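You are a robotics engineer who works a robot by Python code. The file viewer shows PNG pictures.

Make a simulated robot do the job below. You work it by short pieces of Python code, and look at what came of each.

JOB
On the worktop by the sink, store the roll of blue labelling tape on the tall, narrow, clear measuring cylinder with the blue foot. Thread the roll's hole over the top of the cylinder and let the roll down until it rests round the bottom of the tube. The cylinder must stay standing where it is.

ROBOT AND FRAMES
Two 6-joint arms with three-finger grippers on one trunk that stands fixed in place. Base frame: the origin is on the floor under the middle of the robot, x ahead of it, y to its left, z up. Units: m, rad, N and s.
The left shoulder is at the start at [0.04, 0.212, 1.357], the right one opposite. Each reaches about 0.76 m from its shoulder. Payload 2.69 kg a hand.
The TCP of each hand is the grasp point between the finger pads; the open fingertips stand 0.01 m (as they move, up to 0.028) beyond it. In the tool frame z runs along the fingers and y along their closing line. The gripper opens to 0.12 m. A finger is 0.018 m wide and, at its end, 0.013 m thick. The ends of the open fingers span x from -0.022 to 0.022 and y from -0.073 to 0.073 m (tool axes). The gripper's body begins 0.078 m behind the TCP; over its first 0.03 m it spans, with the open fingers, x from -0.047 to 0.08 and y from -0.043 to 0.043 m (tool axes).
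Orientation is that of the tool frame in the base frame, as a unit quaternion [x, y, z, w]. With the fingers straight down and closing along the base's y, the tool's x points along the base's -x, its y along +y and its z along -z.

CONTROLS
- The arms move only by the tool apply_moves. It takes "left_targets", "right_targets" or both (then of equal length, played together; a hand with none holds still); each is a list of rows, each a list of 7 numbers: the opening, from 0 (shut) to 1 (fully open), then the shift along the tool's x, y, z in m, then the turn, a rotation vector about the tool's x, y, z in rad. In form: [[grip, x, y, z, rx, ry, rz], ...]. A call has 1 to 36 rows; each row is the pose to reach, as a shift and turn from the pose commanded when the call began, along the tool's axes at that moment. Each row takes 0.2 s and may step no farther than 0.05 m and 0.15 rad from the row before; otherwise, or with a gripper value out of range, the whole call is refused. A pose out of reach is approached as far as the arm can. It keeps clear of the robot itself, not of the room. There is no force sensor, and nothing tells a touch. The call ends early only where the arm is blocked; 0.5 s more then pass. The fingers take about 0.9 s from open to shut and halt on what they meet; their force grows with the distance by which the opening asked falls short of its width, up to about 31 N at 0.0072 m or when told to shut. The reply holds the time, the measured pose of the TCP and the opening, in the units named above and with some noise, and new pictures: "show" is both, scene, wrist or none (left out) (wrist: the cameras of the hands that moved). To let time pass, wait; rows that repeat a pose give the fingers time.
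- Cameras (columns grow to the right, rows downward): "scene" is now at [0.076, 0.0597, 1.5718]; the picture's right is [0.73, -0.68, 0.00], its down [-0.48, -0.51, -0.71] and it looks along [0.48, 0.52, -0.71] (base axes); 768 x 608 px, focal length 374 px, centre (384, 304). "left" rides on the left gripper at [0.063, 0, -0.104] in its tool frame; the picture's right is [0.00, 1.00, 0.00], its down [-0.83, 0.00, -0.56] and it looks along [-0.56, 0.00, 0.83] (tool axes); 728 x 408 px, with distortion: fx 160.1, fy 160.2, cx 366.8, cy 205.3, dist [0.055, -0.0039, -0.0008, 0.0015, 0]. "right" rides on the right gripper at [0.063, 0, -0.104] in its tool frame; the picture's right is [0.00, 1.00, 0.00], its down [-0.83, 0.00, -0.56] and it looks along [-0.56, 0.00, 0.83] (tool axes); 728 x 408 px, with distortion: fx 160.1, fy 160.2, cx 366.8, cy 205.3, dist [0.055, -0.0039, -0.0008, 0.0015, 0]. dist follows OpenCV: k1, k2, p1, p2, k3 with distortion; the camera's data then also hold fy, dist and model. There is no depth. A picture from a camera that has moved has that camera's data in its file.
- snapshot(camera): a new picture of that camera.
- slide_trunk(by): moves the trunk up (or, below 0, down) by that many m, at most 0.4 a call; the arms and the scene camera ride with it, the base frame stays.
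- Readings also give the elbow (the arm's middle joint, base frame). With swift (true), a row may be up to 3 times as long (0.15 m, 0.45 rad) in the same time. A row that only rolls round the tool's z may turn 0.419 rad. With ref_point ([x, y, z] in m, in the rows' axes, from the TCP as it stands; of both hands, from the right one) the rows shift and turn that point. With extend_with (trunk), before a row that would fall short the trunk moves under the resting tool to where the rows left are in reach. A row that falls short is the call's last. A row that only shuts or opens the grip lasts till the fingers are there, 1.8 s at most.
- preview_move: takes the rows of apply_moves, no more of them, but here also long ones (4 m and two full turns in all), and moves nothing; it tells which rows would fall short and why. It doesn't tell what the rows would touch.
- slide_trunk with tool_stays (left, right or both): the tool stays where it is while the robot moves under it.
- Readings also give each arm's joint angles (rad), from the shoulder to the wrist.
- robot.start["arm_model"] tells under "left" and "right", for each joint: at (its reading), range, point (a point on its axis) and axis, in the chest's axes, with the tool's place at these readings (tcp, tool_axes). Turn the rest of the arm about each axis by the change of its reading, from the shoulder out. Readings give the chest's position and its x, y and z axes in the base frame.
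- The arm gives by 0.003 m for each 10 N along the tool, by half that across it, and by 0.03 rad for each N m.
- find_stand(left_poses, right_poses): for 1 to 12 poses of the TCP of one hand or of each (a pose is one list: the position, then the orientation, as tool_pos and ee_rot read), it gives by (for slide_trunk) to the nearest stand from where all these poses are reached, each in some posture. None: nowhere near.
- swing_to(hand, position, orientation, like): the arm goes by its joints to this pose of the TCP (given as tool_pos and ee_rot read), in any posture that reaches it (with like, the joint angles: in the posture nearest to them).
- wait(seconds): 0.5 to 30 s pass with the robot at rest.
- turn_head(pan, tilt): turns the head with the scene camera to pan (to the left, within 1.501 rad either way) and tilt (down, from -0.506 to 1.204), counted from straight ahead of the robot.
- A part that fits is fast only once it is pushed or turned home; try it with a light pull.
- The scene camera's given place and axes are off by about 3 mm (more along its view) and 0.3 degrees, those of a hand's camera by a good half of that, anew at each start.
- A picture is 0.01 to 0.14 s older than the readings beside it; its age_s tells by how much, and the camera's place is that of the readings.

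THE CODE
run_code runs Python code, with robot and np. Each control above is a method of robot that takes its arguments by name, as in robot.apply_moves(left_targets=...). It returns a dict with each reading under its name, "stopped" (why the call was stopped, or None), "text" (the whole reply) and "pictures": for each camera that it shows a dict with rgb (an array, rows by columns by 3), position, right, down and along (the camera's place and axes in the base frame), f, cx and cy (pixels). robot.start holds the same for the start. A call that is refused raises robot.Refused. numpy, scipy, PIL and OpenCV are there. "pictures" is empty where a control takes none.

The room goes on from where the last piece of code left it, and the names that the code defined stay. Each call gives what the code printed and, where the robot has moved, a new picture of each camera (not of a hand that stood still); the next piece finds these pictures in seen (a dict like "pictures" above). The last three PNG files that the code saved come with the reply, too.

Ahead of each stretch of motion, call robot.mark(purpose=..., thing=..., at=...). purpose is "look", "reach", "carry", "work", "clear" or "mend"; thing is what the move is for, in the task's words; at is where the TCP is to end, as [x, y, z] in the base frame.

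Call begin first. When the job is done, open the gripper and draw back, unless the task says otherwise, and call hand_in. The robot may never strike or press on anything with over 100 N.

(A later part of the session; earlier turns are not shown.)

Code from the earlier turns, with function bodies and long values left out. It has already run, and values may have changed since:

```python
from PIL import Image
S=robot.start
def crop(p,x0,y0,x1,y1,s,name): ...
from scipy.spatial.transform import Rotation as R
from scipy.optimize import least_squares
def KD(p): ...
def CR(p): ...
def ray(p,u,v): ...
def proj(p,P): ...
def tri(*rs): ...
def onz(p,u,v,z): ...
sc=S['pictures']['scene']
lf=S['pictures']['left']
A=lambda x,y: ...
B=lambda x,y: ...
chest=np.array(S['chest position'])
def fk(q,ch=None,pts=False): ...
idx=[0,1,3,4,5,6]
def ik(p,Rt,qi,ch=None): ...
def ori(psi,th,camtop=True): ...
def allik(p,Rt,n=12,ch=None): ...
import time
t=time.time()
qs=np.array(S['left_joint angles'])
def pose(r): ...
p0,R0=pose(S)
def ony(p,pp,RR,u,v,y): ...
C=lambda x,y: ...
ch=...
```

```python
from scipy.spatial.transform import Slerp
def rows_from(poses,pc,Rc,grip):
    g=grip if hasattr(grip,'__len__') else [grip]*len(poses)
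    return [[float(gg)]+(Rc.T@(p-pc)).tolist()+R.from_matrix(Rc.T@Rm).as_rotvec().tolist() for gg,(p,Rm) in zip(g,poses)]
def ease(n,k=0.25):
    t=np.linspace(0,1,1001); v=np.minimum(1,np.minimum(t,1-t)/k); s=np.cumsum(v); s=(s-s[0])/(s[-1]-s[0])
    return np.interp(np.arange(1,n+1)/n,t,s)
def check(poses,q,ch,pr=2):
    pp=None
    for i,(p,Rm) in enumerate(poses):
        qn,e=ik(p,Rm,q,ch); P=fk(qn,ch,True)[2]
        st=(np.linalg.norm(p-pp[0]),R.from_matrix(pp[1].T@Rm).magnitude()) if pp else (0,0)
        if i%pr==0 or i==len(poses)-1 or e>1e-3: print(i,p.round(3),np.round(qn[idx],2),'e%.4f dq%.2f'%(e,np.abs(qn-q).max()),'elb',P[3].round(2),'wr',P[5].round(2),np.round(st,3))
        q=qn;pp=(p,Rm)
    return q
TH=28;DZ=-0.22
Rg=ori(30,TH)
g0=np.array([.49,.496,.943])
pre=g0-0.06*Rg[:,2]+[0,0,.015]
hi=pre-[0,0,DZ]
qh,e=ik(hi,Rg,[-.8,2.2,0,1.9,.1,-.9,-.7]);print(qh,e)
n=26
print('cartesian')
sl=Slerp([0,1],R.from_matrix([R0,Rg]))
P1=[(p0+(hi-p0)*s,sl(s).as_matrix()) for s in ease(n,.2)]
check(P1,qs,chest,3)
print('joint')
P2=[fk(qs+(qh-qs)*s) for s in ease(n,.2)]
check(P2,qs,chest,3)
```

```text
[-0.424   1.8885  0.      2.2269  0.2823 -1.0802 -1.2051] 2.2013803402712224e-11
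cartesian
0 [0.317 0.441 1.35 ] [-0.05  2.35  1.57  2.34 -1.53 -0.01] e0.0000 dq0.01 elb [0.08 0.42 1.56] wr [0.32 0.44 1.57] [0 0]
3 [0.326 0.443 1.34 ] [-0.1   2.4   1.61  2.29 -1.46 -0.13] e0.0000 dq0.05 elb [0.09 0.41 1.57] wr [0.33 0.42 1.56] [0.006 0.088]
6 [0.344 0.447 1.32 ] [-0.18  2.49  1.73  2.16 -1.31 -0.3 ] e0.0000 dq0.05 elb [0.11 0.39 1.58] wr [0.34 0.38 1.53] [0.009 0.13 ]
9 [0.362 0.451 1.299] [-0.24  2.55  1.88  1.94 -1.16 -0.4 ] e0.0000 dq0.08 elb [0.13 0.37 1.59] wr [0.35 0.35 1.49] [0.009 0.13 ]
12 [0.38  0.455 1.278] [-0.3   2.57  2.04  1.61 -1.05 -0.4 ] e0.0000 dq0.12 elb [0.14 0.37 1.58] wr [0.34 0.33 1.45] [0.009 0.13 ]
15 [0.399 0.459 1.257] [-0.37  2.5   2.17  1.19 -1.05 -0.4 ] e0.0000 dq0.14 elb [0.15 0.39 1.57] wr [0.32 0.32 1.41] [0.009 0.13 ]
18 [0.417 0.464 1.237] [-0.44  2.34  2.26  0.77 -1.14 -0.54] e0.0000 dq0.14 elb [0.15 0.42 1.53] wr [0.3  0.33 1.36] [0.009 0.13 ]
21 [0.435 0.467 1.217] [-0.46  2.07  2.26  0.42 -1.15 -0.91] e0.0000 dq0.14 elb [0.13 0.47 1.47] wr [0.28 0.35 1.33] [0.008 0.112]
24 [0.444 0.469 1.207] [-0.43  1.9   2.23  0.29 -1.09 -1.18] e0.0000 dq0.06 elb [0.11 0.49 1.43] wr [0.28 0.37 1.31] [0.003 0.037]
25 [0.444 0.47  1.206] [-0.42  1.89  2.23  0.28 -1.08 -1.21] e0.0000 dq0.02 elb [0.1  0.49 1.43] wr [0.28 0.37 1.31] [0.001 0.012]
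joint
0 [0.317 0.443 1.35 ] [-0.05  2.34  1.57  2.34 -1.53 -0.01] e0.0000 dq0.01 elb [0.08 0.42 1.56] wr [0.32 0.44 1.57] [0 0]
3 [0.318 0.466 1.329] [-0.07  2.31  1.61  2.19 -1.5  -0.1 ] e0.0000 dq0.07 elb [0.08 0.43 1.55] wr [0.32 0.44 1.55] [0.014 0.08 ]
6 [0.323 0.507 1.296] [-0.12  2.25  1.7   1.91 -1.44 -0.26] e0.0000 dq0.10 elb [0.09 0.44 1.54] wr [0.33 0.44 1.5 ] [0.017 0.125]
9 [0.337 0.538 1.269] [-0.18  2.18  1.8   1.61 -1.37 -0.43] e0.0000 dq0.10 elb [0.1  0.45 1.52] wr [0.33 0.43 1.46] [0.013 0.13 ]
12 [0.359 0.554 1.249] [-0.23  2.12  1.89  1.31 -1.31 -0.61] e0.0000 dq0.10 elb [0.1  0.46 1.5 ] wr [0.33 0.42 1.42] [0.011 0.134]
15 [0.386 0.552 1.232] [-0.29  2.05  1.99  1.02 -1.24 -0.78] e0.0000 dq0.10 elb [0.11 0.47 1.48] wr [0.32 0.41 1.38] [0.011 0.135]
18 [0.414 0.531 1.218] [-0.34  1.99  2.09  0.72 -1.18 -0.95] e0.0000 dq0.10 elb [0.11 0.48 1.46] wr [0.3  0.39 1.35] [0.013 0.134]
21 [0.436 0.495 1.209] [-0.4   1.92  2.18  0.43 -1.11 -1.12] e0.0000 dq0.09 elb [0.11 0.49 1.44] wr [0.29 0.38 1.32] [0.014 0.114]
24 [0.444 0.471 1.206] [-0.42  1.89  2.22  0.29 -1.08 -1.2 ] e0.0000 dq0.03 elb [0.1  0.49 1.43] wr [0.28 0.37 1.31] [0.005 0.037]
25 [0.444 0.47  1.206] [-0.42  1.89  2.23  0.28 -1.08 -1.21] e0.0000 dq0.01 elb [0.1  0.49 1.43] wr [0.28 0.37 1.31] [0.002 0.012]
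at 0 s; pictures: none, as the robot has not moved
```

```python
n=25
P1=[(p0+(hi-p0)*s+np.array([0,.035,.005])*np.sin(np.pi*s),sl(s).as_matrix()) for s in ease(n,.18)]
check(P1,qs,chest,4)
rows1=rows_from(P1,p0,R0,1.0)
print(robot.preview_move(left_targets=rows1)['text'])
ch=chest+[0,0,DZ]
qg,e=ik(g0,Rg,[-.8,2.2,0,1.9,.1,-.9,-.7],ch)
top=np.array([.30,.623,1.225])
PC=[]
for s in ease(26,.2):
    zf=1-(1-min(1,s/.8))**2; xf=np.clip((s-.12)/.88,0,1)**2
    PC.append((np.r_[g0[:2]+(top-g0)[:2]*xf,g0[2]+(top-g0)[2]*zf],ori(30+70*np.clip((s-.1)/.9,0,1)**1.5,TH)))
qt=check(PC,qg,ch,3)
check([(np.array([.3,.623,z]),ori(100,TH)) for z in np.linspace(1.225,.943,10)],qt,ch,1)
```

```text
0 [0.317 0.442 1.35 ] [-0.05  2.35  1.57  2.34 -1.53 -0.01] e0.0000 dq0.01 elb [0.08 0.42 1.56] wr [0.32 0.44 1.57] [0 0]
4 [0.334 0.459 1.333] [-0.14  2.41  1.61  2.22 -1.43 -0.25] e0.0000 dq0.08 elb [0.1  0.41 1.57] wr [0.34 0.42 1.55] [0.011 0.128]
8 [0.359 0.481 1.307] [-0.22  2.45  1.78  1.93 -1.25 -0.46] e0.0000 dq0.09 elb [0.12 0.4  1.57] wr [0.35 0.38 1.51] [0.01  0.131]
12 [0.384 0.491 1.28 ] [-0.27  2.41  1.99  1.48 -1.12 -0.53] e0.0000 dq0.12 elb [0.13 0.41 1.56] wr [0.33 0.36 1.45] [0.01  0.131]
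16 [0.408 0.489 1.25 ] [-0.34  2.28  2.17  0.94 -1.14 -0.62] e0.0000 dq0.14 elb [0.13 0.43 1.53] wr [0.31 0.35 1.39] [0.01  0.131]
20 [0.433 0.476 1.22 ] [-0.42  2.03  2.24  0.45 -1.15 -0.96] e0.0000 dq0.11 elb [0.12 0.47 1.46] wr [0.28 0.36 1.33] [0.01  0.128]
24 [0.444 0.47  1.206] [-0.42  1.89  2.23  0.28 -1.08 -1.21] e0.0000 dq0.02 elb [0.1  0.49 1.43] wr [0.28 0.37 1.31] [0.001 0.014]
every row is in reach
0 [0.49  0.496 0.946] [-0.79  2.2   1.94  0.12 -0.88 -0.72] e0.0000 dq0.02 elb [0.18 0.45 1.24] wr [0.32 0.4  1.05] [0 0]
3 [0.49  0.496 0.993] [-0.58  2.14  1.99  0.29 -0.84 -0.97] e0.0000 dq0.12 elb [0.15 0.46 1.25] wr [0.32 0.4  1.1 ] [0.021 0.   ]
6 [0.488 0.497 1.073] [-0.33  2.19  1.99  0.64 -0.84 -1.26] e0.0000 dq0.12 elb [0.12 0.45 1.29] wr [0.32 0.39 1.18] [0.026 0.031]
9 [0.476 0.505 1.138] [-0.21  2.34  1.94  0.95 -0.89 -1.36] e0.0000 dq0.10 elb [0.11 0.42 1.33] wr [0.33 0.38 1.24] [0.021 0.05 ]
12 [0.454 0.52  1.186] [-0.15  2.46  1.87  1.18 -0.98 -1.42] e0.0000 dq0.07 elb [0.1  0.4  1.36] wr [0.33 0.37 1.29] [0.017 0.063]
15 [0.422 0.541 1.214] [-0.13  2.52  1.79  1.32 -1.14 -1.44] e0.0000 dq0.06 elb [0.1  0.38 1.37] wr [0.33 0.37 1.32] [0.016 0.074]
18 [0.38  0.569 1.225] [-0.13  2.5   1.73  1.37 -1.34 -1.4 ] e0.0000 dq0.07 elb [0.1  0.39 1.37] wr [0.34 0.38 1.33] [0.018 0.084]
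21 [0.33  0.603 1.225] [-0.13  2.43  1.65  1.34 -1.55 -1.36] e0.0000 dq0.07 elb [0.1  0.4  1.35] wr [0.34 0.41 1.33] [0.019 0.08 ]
24 [0.302 0.622 1.225] [-0.13  2.37  1.6   1.31 -1.66 -1.36] e0.0000 dq0.02 elb [0.09 0.42 1.34] wr [0.33 0.43 1.33] [0.007 0.028]
25 [0.3   0.623 1.225] [-0.12  2.37  1.59  1.31 -1.67 -1.36] e0.0000 dq0.01 elb [0.09 0.42 1.34] wr [0.33 0.43 1.33] [0.002 0.009]
0 [0.3   0.623 1.225] [-0.12  2.37  1.59  1.31 -1.67 -1.36] e0.0000 dq0.00 elb [0.09 0.42 1.34] wr [0.33 0.43 1.33] [0 0]
1 [0.3   0.623 1.194] [-0.14  2.31  1.67  1.25 -1.69 -1.27] e0.0000 dq0.09 elb [0.1  0.43 1.33] wr [0.33 0.43 1.3 ] [0.031 0.   ]
2 [0.3   0.623 1.162] [-0.17  2.24  1.74  1.2  -1.71 -1.19] e0.0000 dq0.08 elb [0.1  0.44 1.31] wr [0.33 0.43 1.27] [0.031 0.   ]
3 [0.3   0.623 1.131] [-0.21  2.18  1.79  1.15 -1.71 -1.11] e0.0000 dq0.08 elb [0.1  0.45 1.3 ] wr [0.33 0.43 1.23] [0.031 0.   ]
4 [0.3   0.623 1.1  ] [-0.26  2.14  1.82  1.1  -1.71 -1.03] e0.0000 dq0.08 elb [0.11 0.46 1.28] wr [0.33 0.43 1.2 ] [0.031 0.   ]
5 [0.3   0.623 1.068] [-0.34  2.1   1.84  1.06 -1.69 -0.95] e0.0000 dq0.08 elb [0.12 0.46 1.27] wr [0.33 0.43 1.17] [0.031 0.   ]
6 [0.3   0.623 1.037] [-0.43  2.09  1.85  1.04 -1.66 -0.87] e0.0000 dq0.09 elb [0.13 0.47 1.26] wr [0.33 0.43 1.14] [0.031 0.   ]
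7 [0.3   0.623 1.006] [-0.55  2.1   1.85  1.02 -1.6  -0.77] e0.0000 dq0.11 elb [0.14 0.46 1.25] wr [0.33 0.43 1.11] [0.031 0.   ]
8 [0.3   0.623 0.974] [-0.68  2.13  1.83  1.02 -1.53 -0.67] e0.0000 dq0.13 elb [0.16 0.46 1.24] wr [0.33 0.43 1.08] [0.031 0.   ]
9 [0.3   0.623 0.943] [-0.82  2.18  1.79  1.03 -1.44 -0.57] e0.0000 dq0.14 elb [0.18 0.45 1.23] wr [0.33 0.43 1.05] [0.031 0.   ]
at 0 s; pictures: scene
```

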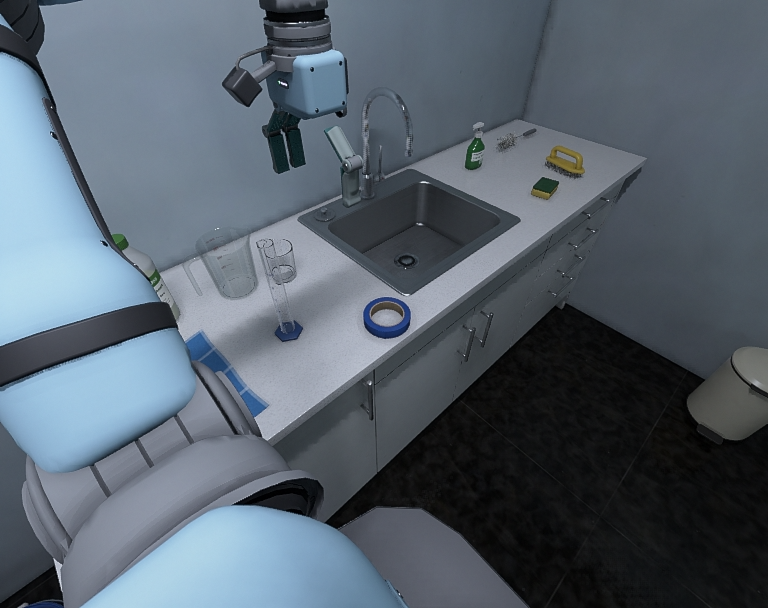

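```python
robot.mark(purpose='reach',thing='roll of blue labelling tape',at=g0.tolist())
r1=robot.apply_moves(left_targets=rows1,show='both')
print(r1['text'])
pc,Rc=P1[-1]
p1,R1=pose(r1);print(p1-pc,R.from_matrix(R1@Rc.T).as_rotvec())
```

```text
time_s: 5.3
left_tool_pos: [0.4443, 0.4715, 1.2063]
left_ee_rot: [0.829, 0.223, 0.496, -0.133]
left_grip_width: 0.1198
left_joint angles: [-0.419, 1.897, 0.0, 2.224, 0.297, -1.075, -1.206]
left_elbow: [0.1043, 0.4886, 1.4305]
right_tool_pos: [0.5518, -0.2116, 1.1356]
right_ee_rot: [0.001, 1.0, 0.0, -0.001]
right_grip_width: 0.12
right_joint angles: [1.216, 0.0, 0.0, 0.792, 0.0, -2.009, 0.0]
right_elbow: [0.3228, -0.2123, 1.279]
left joints allow a turn about the tool's z of: [1.745, -4.189]
trunk travel left (down, up): [-0.483, 0.014]
chest position: [0.0007, -0.0005, 1.3575]
chest axes: [[1.0, 0.0, -0.0002], [0.0, 1.0, -0.0003], [0.0002, 0.0003, 1.0]]
head pan, tilt: [0.819, 0.784]
[0.0002 0.002  0.0001] [-0.0026  0.0031  0.0015]
at 5 s; pictures: scene, left
```

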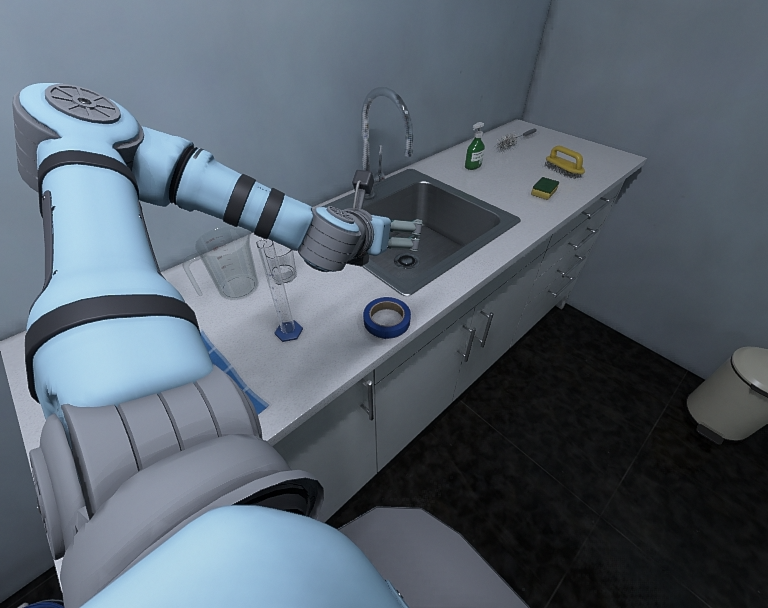

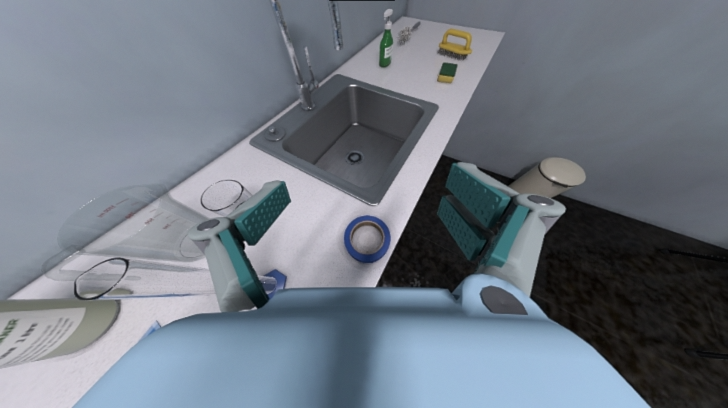

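```python
from scipy.ndimage import map_coordinates
def avgsnap(cam,n=4):
    ps=[robot.snapshot(camera=cam) for _ in range(n)]
    pics=[p['pictures'][cam] for p in ps]
    o=dict(pics[0]);o['rgb']=np.mean([p['rgb'].astype(float) for p in pics],0).round().astype(np.uint8)
    for k in('position','right','down','along'): o[k]=np.mean([p[k] for p in pics],0)
    o['tp']=np.mean([p['left_tool_pos'] for p in ps],0) if 'left_tool_pos' in ps[0] else None
    o['tR']=R.from_quat([p['left_ee_rot'] for p in ps]).mean().as_matrix() if 'left_ee_rot' in ps[0] else None
    return o
lf1=avgsnap('left');print(lf1['position'],lf1['tp'],seen['left']['position'])
def circ(c,r,z,a): return np.c_[c[0]+r*np.cos(a),c[1]+r*np.sin(a),np.full(len(a),z)]
def roll_edges(p,m,w=3,na=72):
    # m: x,y,ztop,Ro,Rb,h ; returns list of (kind,pixel)
    a=np.linspace(0,2*np.pi,na,endpoint=False);out=[]
    img=p['rgb'][...,0].astype(float)
    ca=np.arctan2(p['position'][1]-m[1],p['position'][0]-m[0]);dh=np.hypot(p['position'][1]-m[1],p['position'][0]-m[0])
    for kind,r,z in (('top',m[3],m[2]),('bot',m[3],m[2]-m[5]),('in',m[4],m[2])):
        U=proj(p,circ(m,r,z,a));U2=proj(p,circ(m,r,z,a+.01))
        Uc=proj(p,[m[0],m[1],z])[0]
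        for ai,u,u2 in zip(a,U,U2):
            facing=dh*np.cos(ai-ca)-m[3]
            if kind=='top' and facing>-0.1*dh: continue
            if kind=='bot' and facing<0.1*dh: continue
            t=(u2-u)/np.linalg.norm(u2-u);nn=np.array([t[1],-t[0]])
            if nn@(u-Uc)<0: nn=-nn
            if kind=='in': nn=-nn
            ss=np.arange(-w,w+.01,.1);pts=u+ss[:,None]*nn
            v=map_coordinates(img,[pts[:,1],pts[:,0]],order=3,mode='nearest',prefilter=True) if False else map_coordinates(img,[pts[:,1],pts[:,0]],order=1,mode='nearest')
            g=np.convolve(np.gradient(v),np.hanning(15)/np.hanning(15).sum(),'same');k=np.argmax(g)
            if g[k]>1.2 and 3<k<len(ss)-4: out.append((kind,pts[k]))
    return out
def roll_res(p,m,E):
    res=[]
    for kind,(o,d) in E:
        z=m[2]-(m[5] if kind=='bot' else 0);r=m[4] if kind=='in' else m[3]
        L=(z-o[2])/d[2];P=o+d*L
        res.append((np.hypot(*(P[:2]-m[:2]))-r)/L*p['f'])
    return np.array(res)
def fit_roll(pics,m,fix={},it=3):
    m=np.array(m,float)
    for k,v in fix.items(): m[k]=v
    fr=[i for i in range(6) if i not in fix]
    for _ in range(it):
        Es=[[(k,ray(p,*u)) for k,u in roll_edges(p,m)] for p in pics]
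        def f(x):
            mm=m.copy();mm[fr]=x
            return np.concatenate([roll_res(p,mm,E) for p,E in zip(pics,Es)])
        r=least_squares(f,m[fr],loss='soft_l1',f_scale=.3,x_scale=.001);m[fr]=r.x
    return m,np.median(np.abs(r.fun))
m0=[.49,.496,.94,.055,.041,.024]
for nm,ps in (('sc+lf',[sc,lf]),('lf+lf1',[lf,lf1]),('sc+lf1',[sc,lf1]),('all',[sc,lf,lf1])): print(nm,*fit_roll(ps,m0))
for nm,p in (('sc',sc),('lf',lf),('lf1',lf1)): print(nm,*fit_roll([p],m0,{2:.94}))
crop(lf1,330,200,410,280,12,'a.png')
crop(lf1,60,240,300,320,5,'b.png')
```

```text
[0.3914 0.4398 1.314 ] None [0.3914 0.4398 1.314 ]
sc+lf [0.4917 0.4958 0.9421 0.055  0.0411 0.0257] 0.3488219292478285
lf+lf1 [0.49   0.4981 0.9411 0.0554 0.0414 0.0277] 0.18300348705328934
sc+lf1 [0.4918 0.4969 0.9411 0.0554 0.041  0.0249] 0.48797833759562653
all [0.4909 0.4975 0.9411 0.0555 0.0413 0.0253] 0.3685925449076892
sc [0.4939 0.4971 0.94   0.0551 0.0412 0.0258] 0.13273124648188225
lf [0.4903 0.4975 0.94   0.0551 0.0416 0.0279] 0.11732000791611948
lf1 [0.4905 0.4986 0.94   0.0557 0.0415 0.0306] 0.10692290440631289
at 5 s; pictures: a.png, b.png
```

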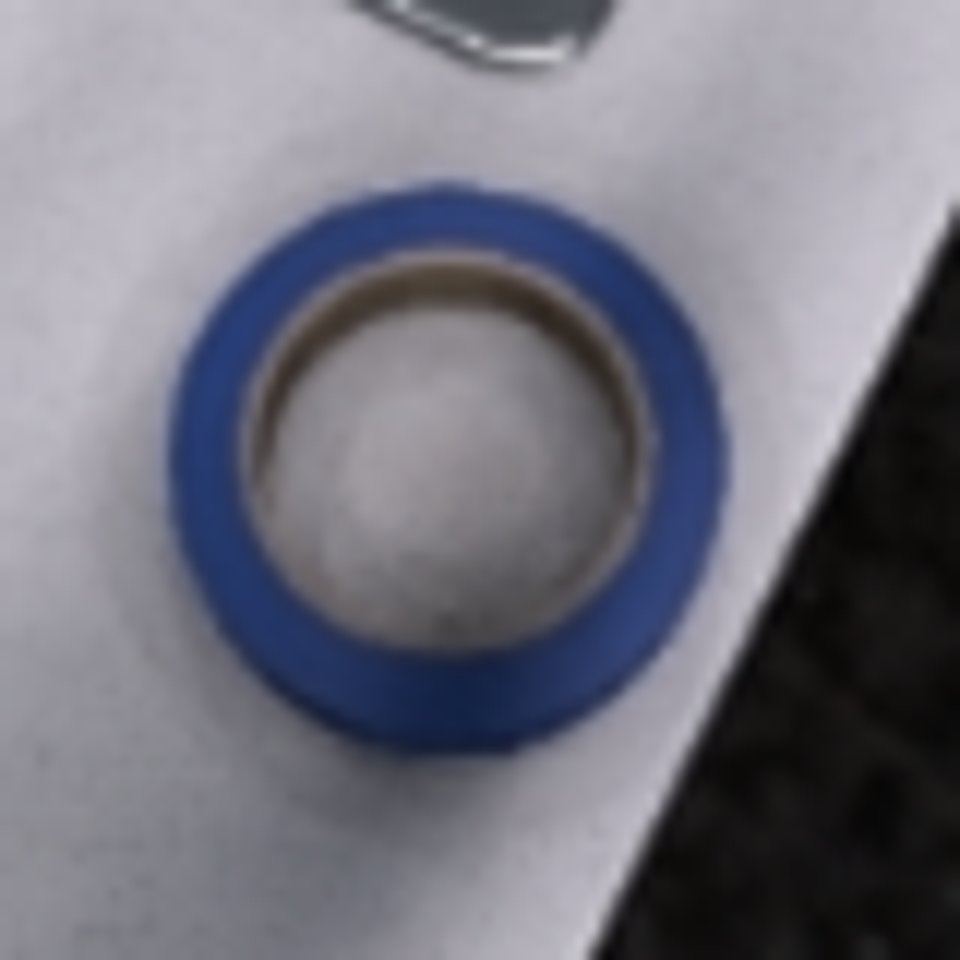

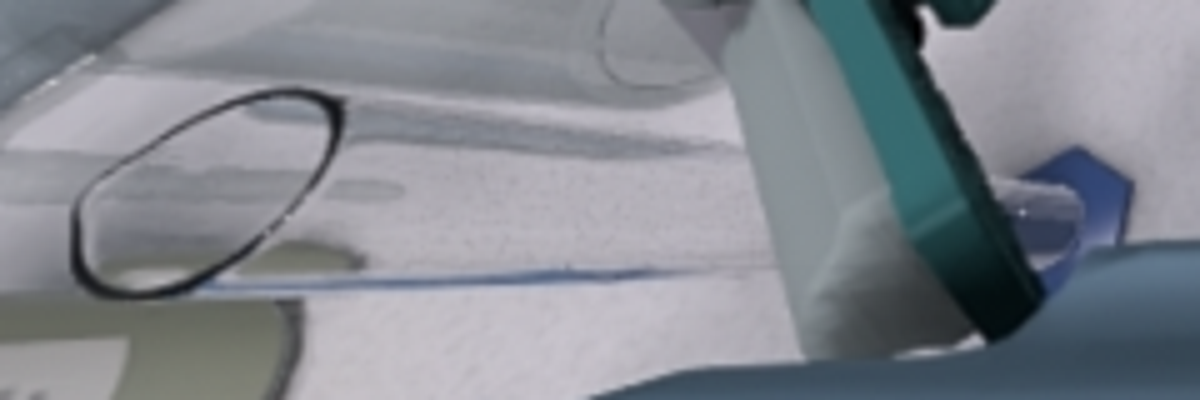

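```python
r2=robot.slide_trunk(by=DZ)
print(r2['text'])
lf2=avgsnap('left');sc2=avgsnap('scene')
p2,R2=pose(r2)
pc=pc+[0,0,DZ]
print(p2-pc,R.from_matrix(R2@Rc.T).as_rotvec())
for nm,ps in (('lf1+lf2',[lf1,lf2]),('lf+lf1+lf2',[lf,lf1,lf2])): print(nm,*fit_roll(ps,[.49,.498,.941,.0553,.0413,.025],it=5))
Image.fromarray(lf2['rgb']).resize((1456,816),Image.BICUBIC).save('a.png')
```

```text
time_s: 8.4
left_tool_pos: [0.4457, 0.4705, 0.9881]
left_ee_rot: [0.829, 0.223, 0.496, -0.132]
left_grip_width: 0.1198
left_joint angles: [-0.426, 1.902, 0.0, 2.22, 0.291, -1.072, -1.197]
left_elbow: [0.1028, 0.4891, 1.2153]
right_tool_pos: [0.5533, -0.2124, 0.9167]
right_ee_rot: [0.001, 1.0, 0.0, -0.001]
right_grip_width: 0.12
right_joint angles: [1.215, 0.0, 0.0, 0.789, 0.0, -2.005, 0.0]
right_elbow: [0.3242, -0.2138, 1.0616]
trunk travel left (down, up): [-0.263, 0.234]
chest position: [-0.0009, 0.0005, 1.1386]
chest axes: [[1.0, 0.0, -0.0001], [0.0, 1.0, 0.0], [0.0001, 0.0, 1.0]]
head pan, tilt: [0.819, 0.784]
[0.0016 0.001  0.0019] [-0.0042  0.0026  0.0005]
lf1+lf2 [0.4907 0.4985 0.9399 0.0556 0.0411 0.0256] 0.18559242835038073
lf+lf1+lf2 [0.4905 0.4983 0.9403 0.0555 0.041  0.0257] 0.19184287255397153
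at 8 s; pictures: scene, right, left, a.png
```

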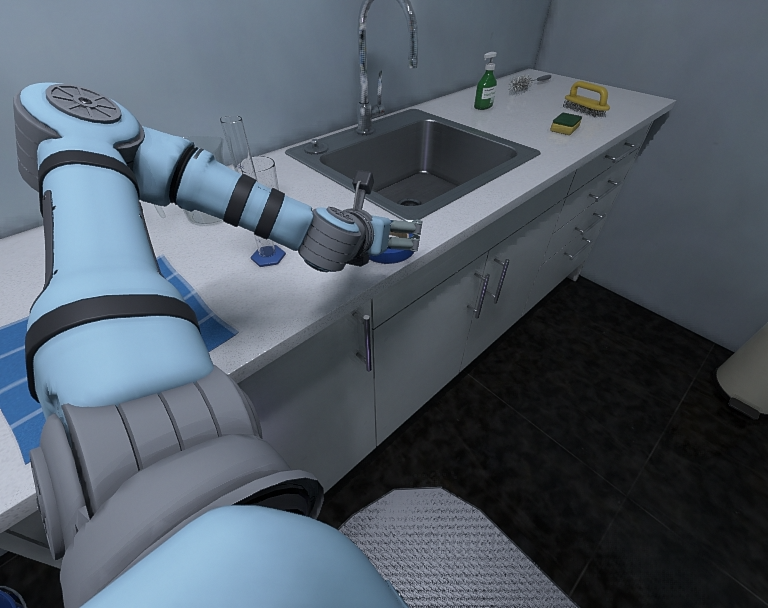

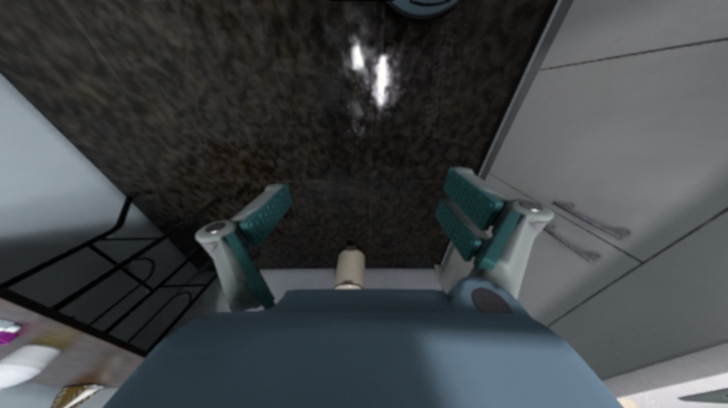

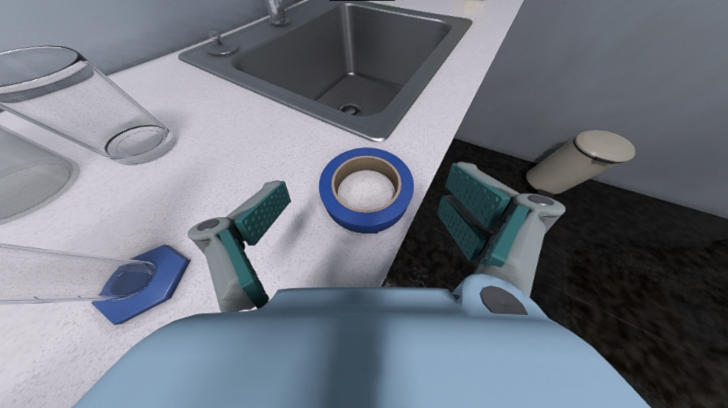

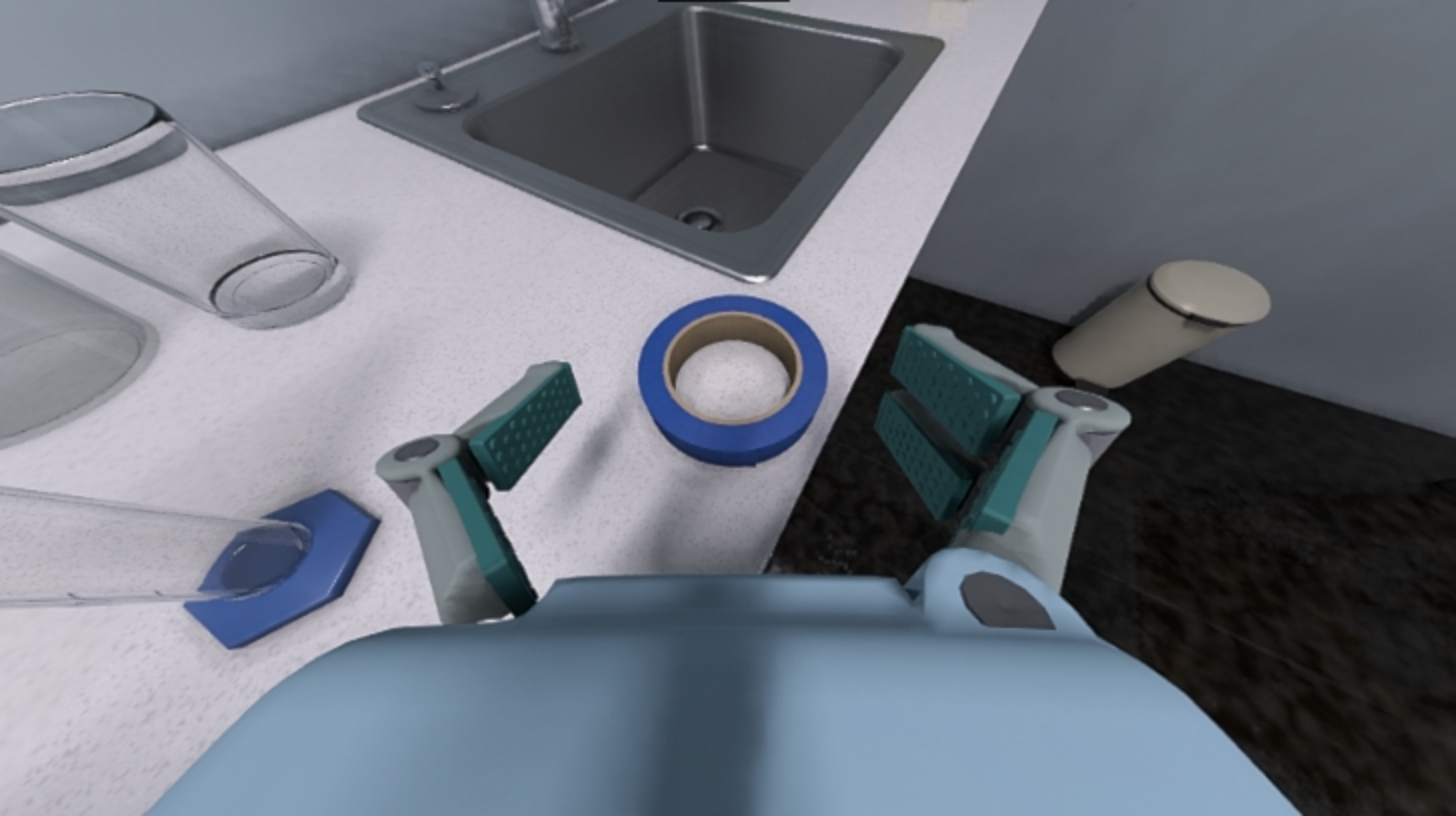

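```python
m2,e=fit_roll([lf2],[.4906,.4984,.940,.0555,.041,.025],{3:.0555},it=4);print(m2,e)
m2b,e=fit_roll([lf2],[.4906,.4984,.940,.055,.041,.025],{3:.055},it=4);print(m2b,e)
print('cam in tool',R2.T@(lf2['position']-p2))
crop(lf2,80,235,200,335,9,'a.png')
crop(sc2,205,105,295,275,7,'b.png')
crop(lf,410,90,505,145,12,'c.png')
```

```text
[0.4906 0.4984 0.9401 0.0555 0.0409 0.0255] 0.12326612362731225
[0.4898 0.4979 0.9415 0.055  0.0406 0.0253] 0.11431650302651977
cam in tool [ 0.064   0.     -0.1047]
at 8 s; pictures: a.png, b.png, c.png
```

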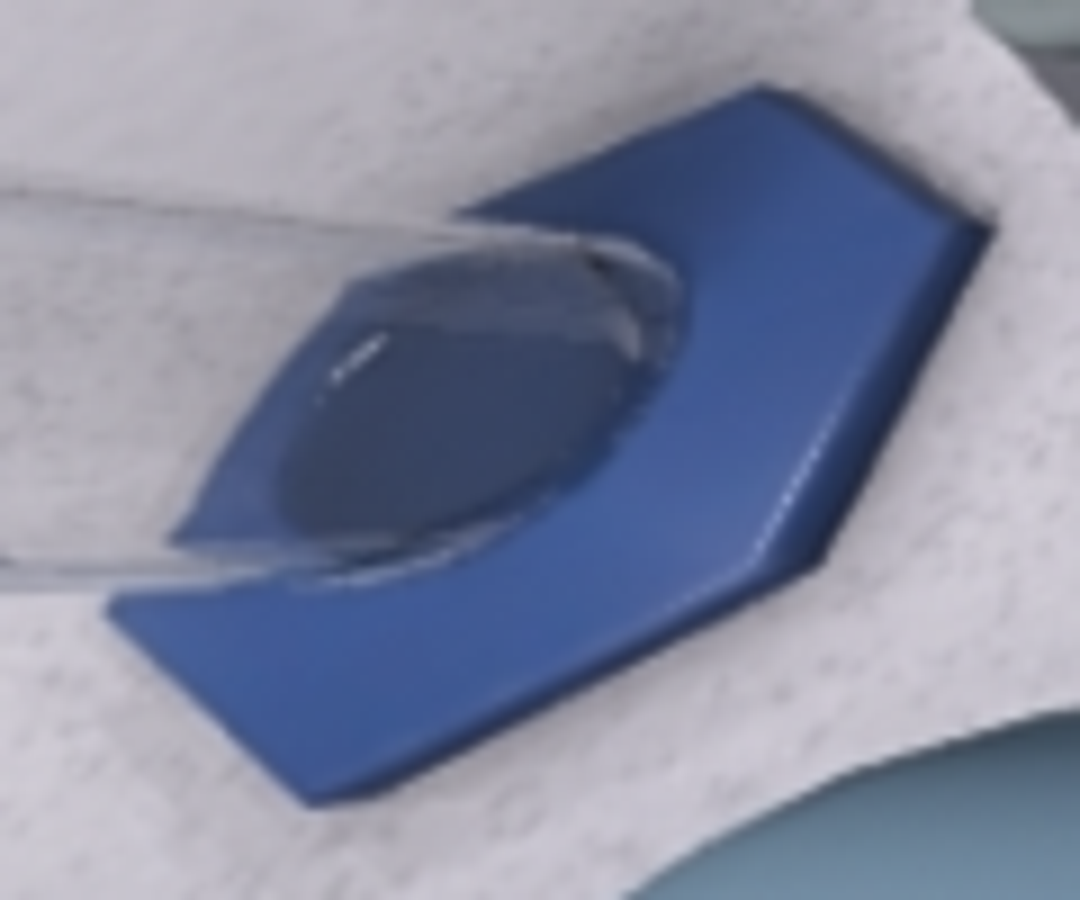

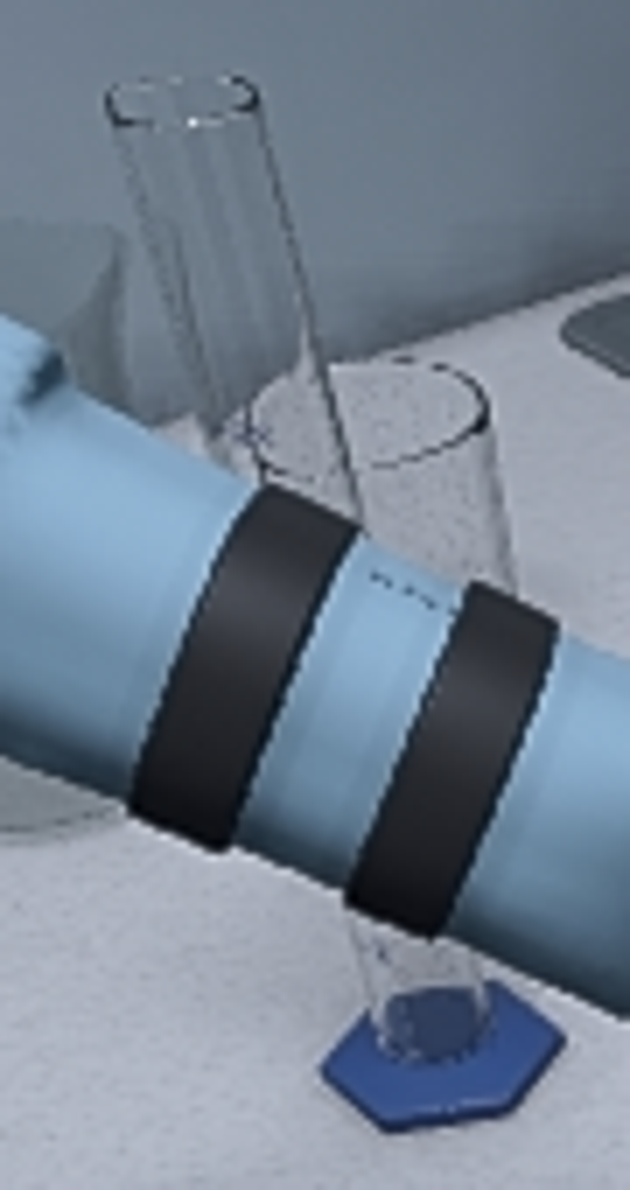

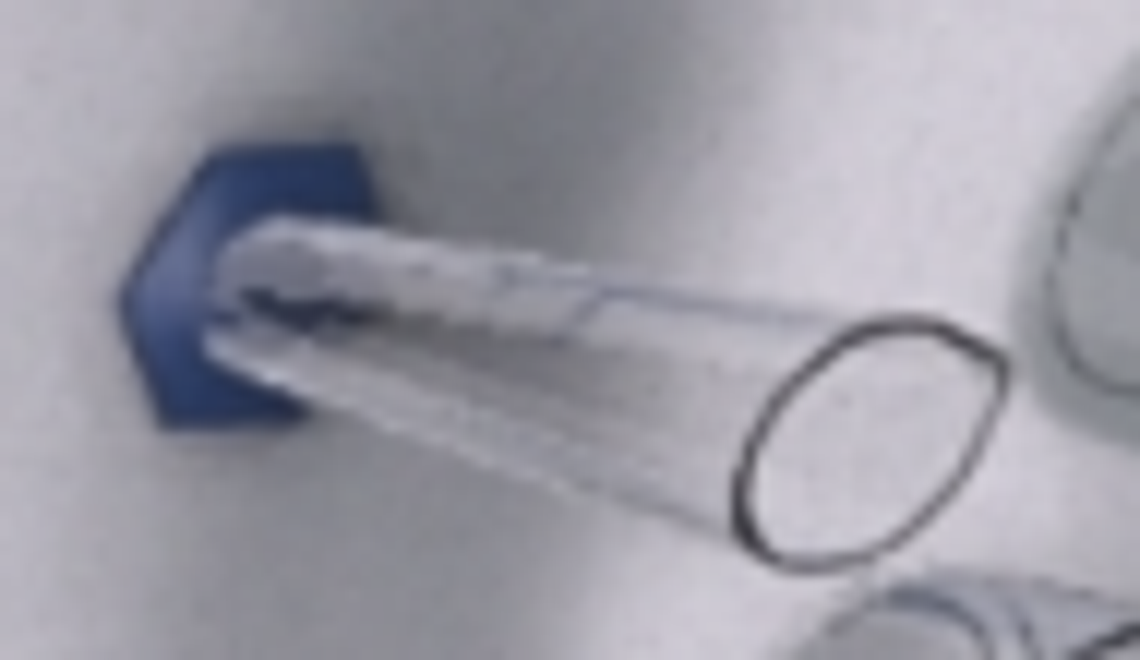

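```python
Z=0.915
Fa=lambda x,y:(80+x/9-.5,235+y/9-.5)
cs=np.array([onz(lf2,*Fa(998,228),Z),onz(lf2,*Fa(822,568),Z),onz(lf2,*Fa(312,806),Z+.004),onz(lf2,*Fa(760,83),Z+.004)])
print(cs,[np.linalg.norm(cs[i]-cs[j]) for i,j in((0,1),(1,2),(0,3),(2,3))],(cs[2]+cs[3])/2)
Fc=lambda x,y:(410+x/12-.5,90+y/12-.5)
cs=np.array([onz(lf,*Fc(x,y),Z+.002) for x,y in((118,302),(215,146),(357,143),(162,430))]);print(cs,(cs[2]+cs[3])/2,np.linalg.norm(cs[2]-cs[3]))
Fb=lambda x,y:(205+x/7-.5,105+y/7-.5)
cs=np.array([onz(sc2,*Fb(x,y),Z+.002) for x,y in((320,1072),(566,1040),(388,1132),(503,982))]);print(cs,cs.mean(0),np.linalg.norm(cs[0]-cs[1]))
T=tri(ray(sc,*A(227,167)),ray(lf,*Fc(862,445)),ray(sc2,*Fb(184,100)),ray(lf1,60+222/5-.5,240+187/5-.5));print(T)
print(np.array([onz(lf,*Fc(x,y),T[0][2]) for x,y in((732,500),(810,574),(950,500),(1008,370),(910,316),(790,380))]))
camT=np.array([.0628,.0011,-.105])
def toolpose(p):
    Ct=np.array([[0,1,0],[-.8310,0,-.5563],[-.5563,0,.8310]])
    Rt=CR(p).T@Ct
    return p['position']-Rt@camT,Rt
pt,Rt=toolpose(lf2);print(pt,p2,pc,R.from_matrix(Rt@Rg.T).as_rotvec())
```

```text
[[0.329  0.6132 0.915 ]
 [0.3009 0.5962 0.915 ]
 [0.2717 0.6125 0.919 ]
 [0.328  0.647  0.919 ]] [np.float64(0.032842864932860635), np.float64(0.033675072174390024), np.float64(0.03404822852089093), np.float64(0.06607255606970668)] [0.2998 0.6297 0.919 ]
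[[0.3006 0.5948 0.917 ]
 [0.2705 0.6109 0.917 ]
 [0.2707 0.6431 0.917 ]
 [0.328  0.611  0.917 ]] [0.2994 0.627  0.917 ] 0.06561790044233094
[[0.2759 0.6428 0.917 ]
 [0.3322 0.6096 0.917 ]
 [0.2763 0.6075 0.917 ]
 [0.3339 0.6446 0.917 ]] [0.3046 0.6261 0.917 ] 0.06533300242290403
(array([0.3017, 0.6249, 1.1651]), [np.float64(0.0023858621771476107), np.float64(0.003864503310357998), np.float64(0.002742524009531669), np.float64(0.001703681326009446)])
[[0.3041 0.6118 1.1651]
 [0.3137 0.6257 1.1651]
 [0.305  0.6402 1.1651]
 [0.2899 0.6407 1.1651]
 [0.2834 0.6258 1.1651]
 [0.2901 0.6138 1.1651]]
[0.4459 0.4724 0.9891] [0.4457 0.4705 0.9881] [0.4441 0.4695 0.9862] [ 0.0013  0.0034 -0.    ]
at 8 s; pictures: none, as the robot has not moved
```

```python
def go(poses,grip,show='both'):
    global pc,Rc
    r=robot.apply_moves(left_targets=rows_from(poses,pc,Rc,grip),show=show)
    pc,Rc=poses[-1]
    p,Rm=pose(r)
    print('stopped',r['stopped'],'t',r['time_s'],'pos',p,'err',p-pc,R.from_matrix(Rm@Rc.T).as_rotvec(),'grip',r['left_grip_width'],'q',r['left_joint angles'],'chest',r['chest position'])
    return r
hd=np.array([np.cos(np.radians(30)),np.sin(np.radians(30)),0])
tgt=np.array([.4906,.4984,.9429])-.002*hd
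d=tgt-pt;print(d)
robot.mark(purpose='reach',thing='roll of blue labelling tape',at=tgt.tolist())
r3=go([(pc+d*s,Rg) for s in (.12,.35,.6,.8,.94,1)],1.0)
lf3=avgsnap('left')
m3,e=fit_roll([lf3],[.4906,.4984,.940,.0555,.041,.025],{3:.0555,5:.025},it=4);print(m3,e)
pt3,Rt3=toolpose(lf3);print(pt3,m3[:3]-pt3,Rt3.T@(m3[:3]-pt3))
Image.fromarray(lf3['rgb']).crop((160,100,580,340)).resize((1260,720),Image.BICUBIC).save('a.png')
crop(seen['scene'],330,190,450,290,8,'b.png')
```

```text
[ 0.043   0.025  -0.0462]
stopped None t 9.9 pos [0.4862 0.4949 0.9411] err [-0.0009  0.0004  0.0011] [-0.0028  0.0012 -0.0014] grip 0.1198 q [-0.801, 2.197, 0.0, 1.951, 0.105, -0.892, -0.705] chest [-0.0007, 0.0006, 1.1386]
[0.4903 0.4985 0.9411 0.0555 0.0409 0.025 ] 0.11381459326294707
[0.4869 0.4974 0.9436] [ 0.0034  0.0011 -0.0026] [-0.0006  0.0008  0.0043]
at 10 s; pictures: scene, left, a.png, b.png
```

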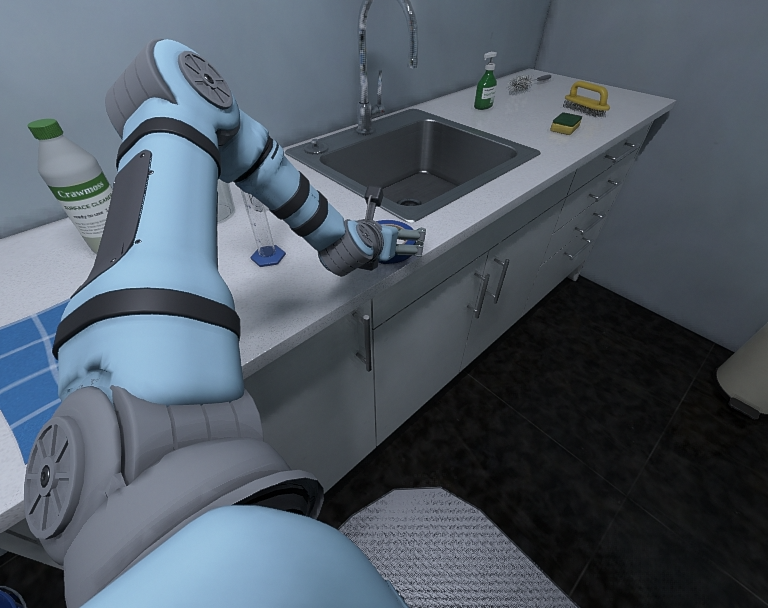

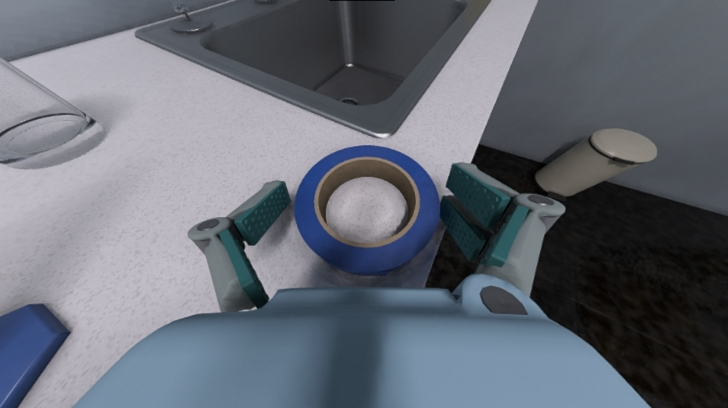

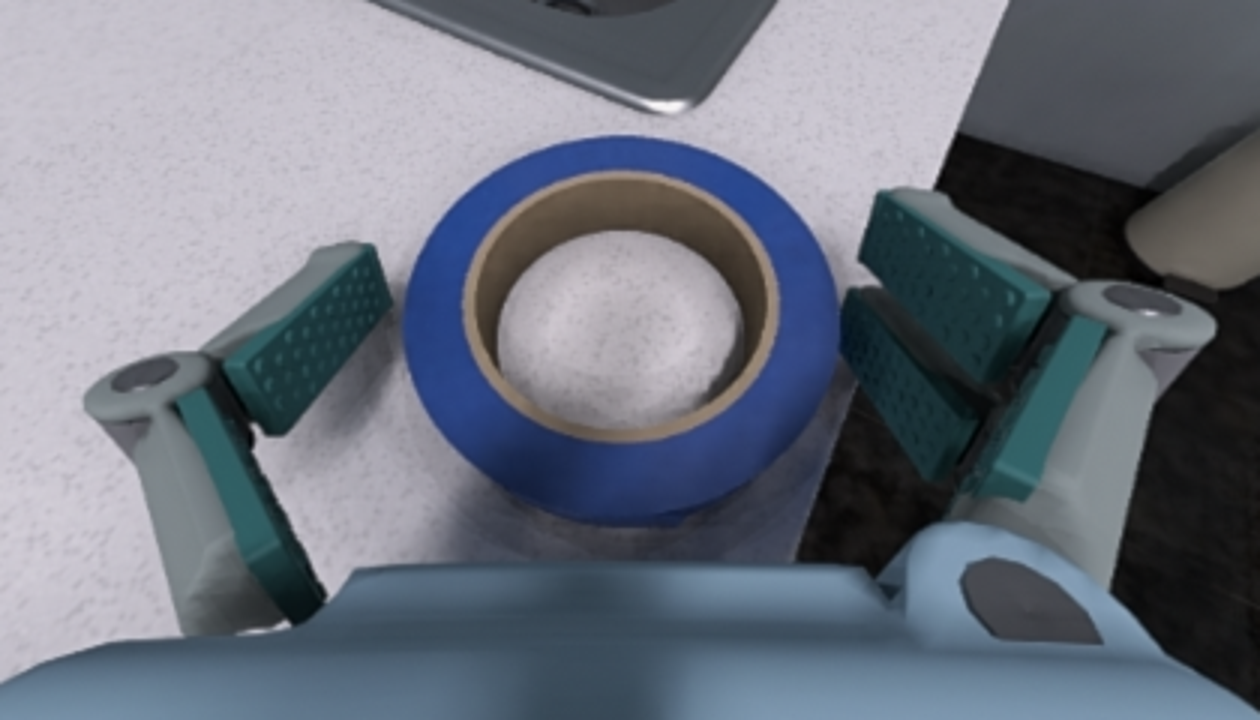

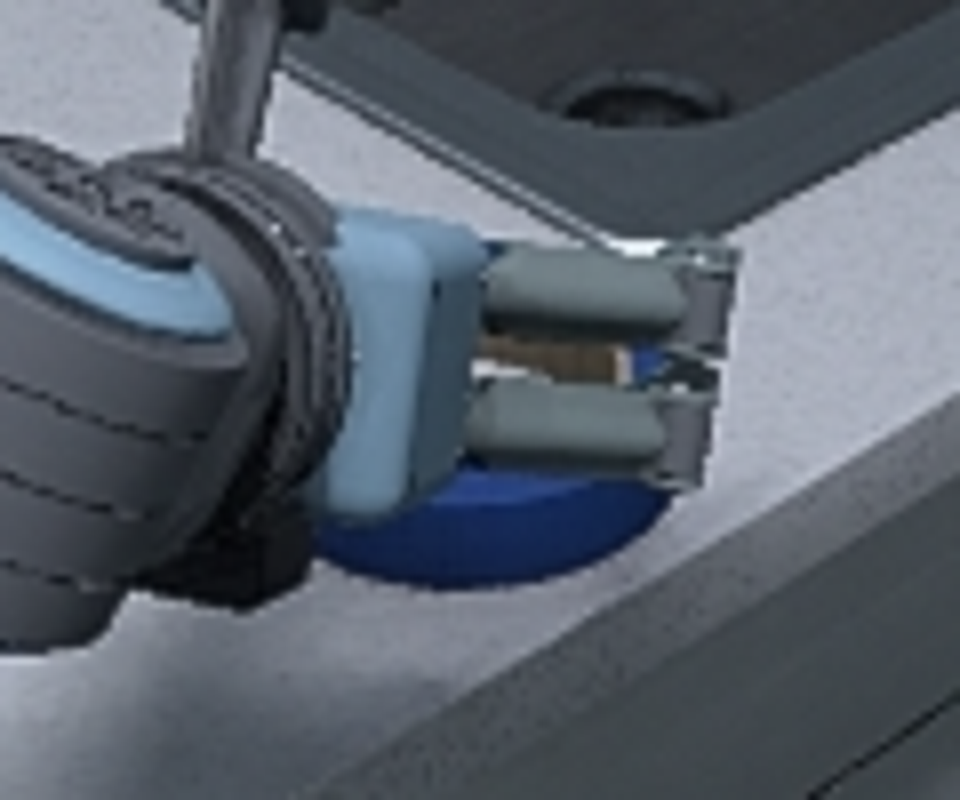

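```python
r4=go([(pc,Rc)]*3,0.85)
lf4=avgsnap('left')
m4,e=fit_roll([lf4],m3,{3:.0555,5:.025},it=4);print(m4,e)
pt4,Rt4=toolpose(lf4);print(pt4,m4[:3]-pt4,Rt4.T@(m4[:3]-pt4))
Image.fromarray(lf4['rgb']).crop((160,100,580,340)).resize((1260,720),Image.BICUBIC).save('a.png')
```

```text
stopped None t 11.1 pos [0.4864 0.495  0.9413] err [-0.0007  0.0005  0.0013] [-0.0042  0.0026  0.0005] grip 0.1085 q [-0.801, 2.199, 0.0, 1.95, 0.106, -0.892, -0.703] chest [-0.0009, 0.0006, 1.1386]
[0.4904 0.4995 0.9409 0.0555 0.0408 0.025 ] 0.11270906545291276
[0.487  0.4975 0.9437] [ 0.0034  0.002  -0.0029] [-0.0007 -0.      0.0048]
at 11 s; pictures: scene, left, a.png
```

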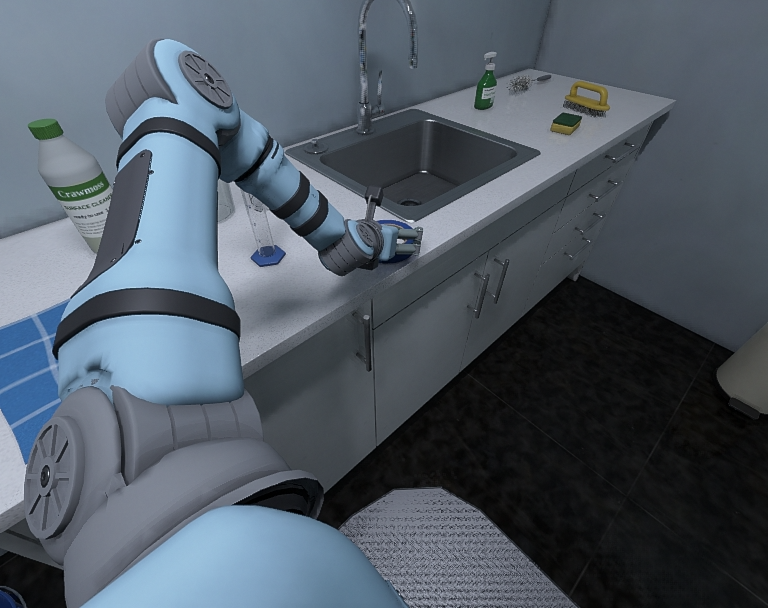

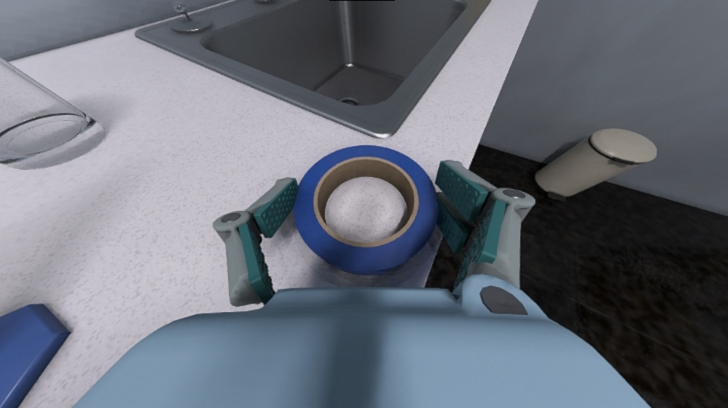

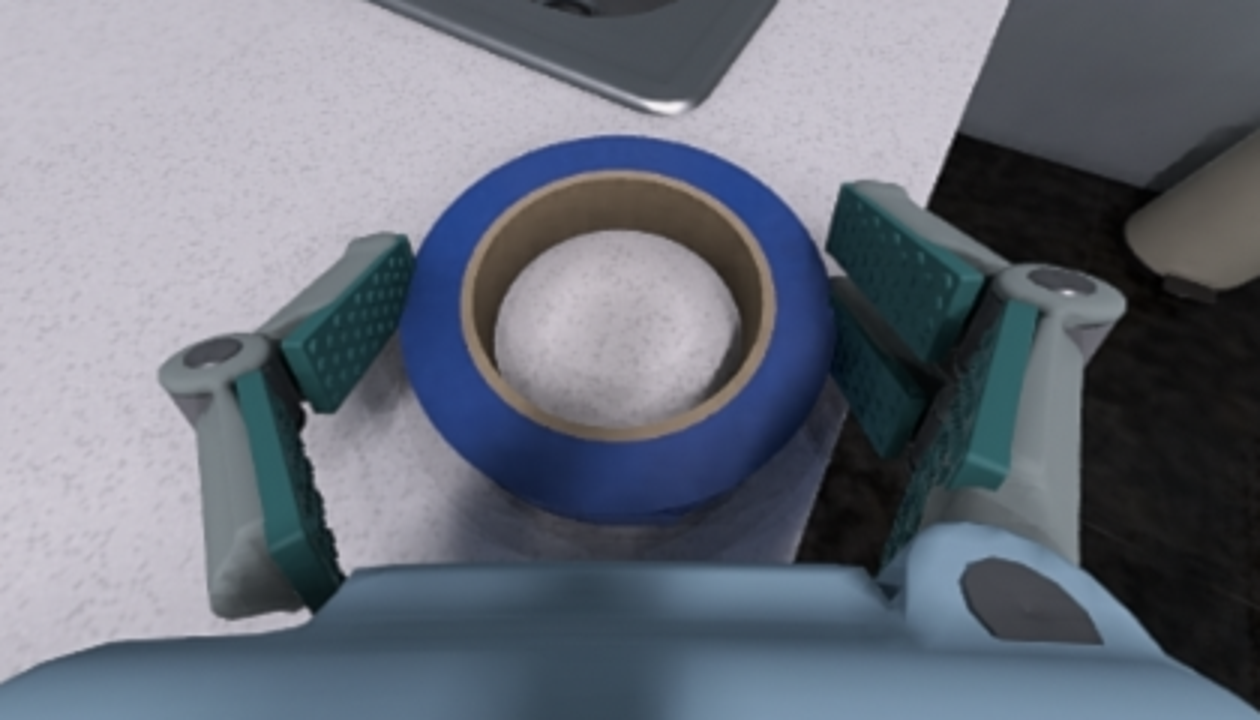

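```python
CY=np.array([.2998,.6275])
top=np.array([CY[0],CY[1],1.215])
robot.mark(purpose='carry',thing='roll of blue labelling tape',at=top.tolist())
pgrasp=pc.copy()
r5=go([(pc+[0,0,z],Rc) for z in (.004,.014,.026,.032)],0.85)
lf5=avgsnap('left')
pt5,Rt5=toolpose(lf5)
m5,e=fit_roll([lf5],np.r_[pt5+m4[:3]-pt4,m4[3:]],{3:.0555,5:.025},it=4);print(m5,e)
print(pt5,m5[:3]-pt5,Rt5.T@(m5[:3]-pt5))
Image.fromarray(lf5['rgb']).crop((160,100,580,340)).resize((1260,720),Image.BICUBIC).save('a.png')
crop(seen['scene'],330,180,450,280,8,'b.png')
```

```text
stopped None t 12.3 pos [0.4863 0.4969 0.9735] err [-0.0008  0.0024  0.0015] [-0.0011  0.0017 -0.0004] grip 0.1085 q [-0.663, 2.154, 0.0, 1.981, 0.211, -0.866, -0.873] chest [-0.0007, 0.0008, 1.1386]
[0.491  0.4994 0.9711 0.0555 0.0408 0.025 ] 0.11877411029822606
[0.4876 0.4973 0.974 ] [ 0.0034  0.002  -0.0029] [-0.0007 -0.0001  0.0048]
at 12 s; pictures: scene, left, a.png, b.png
```

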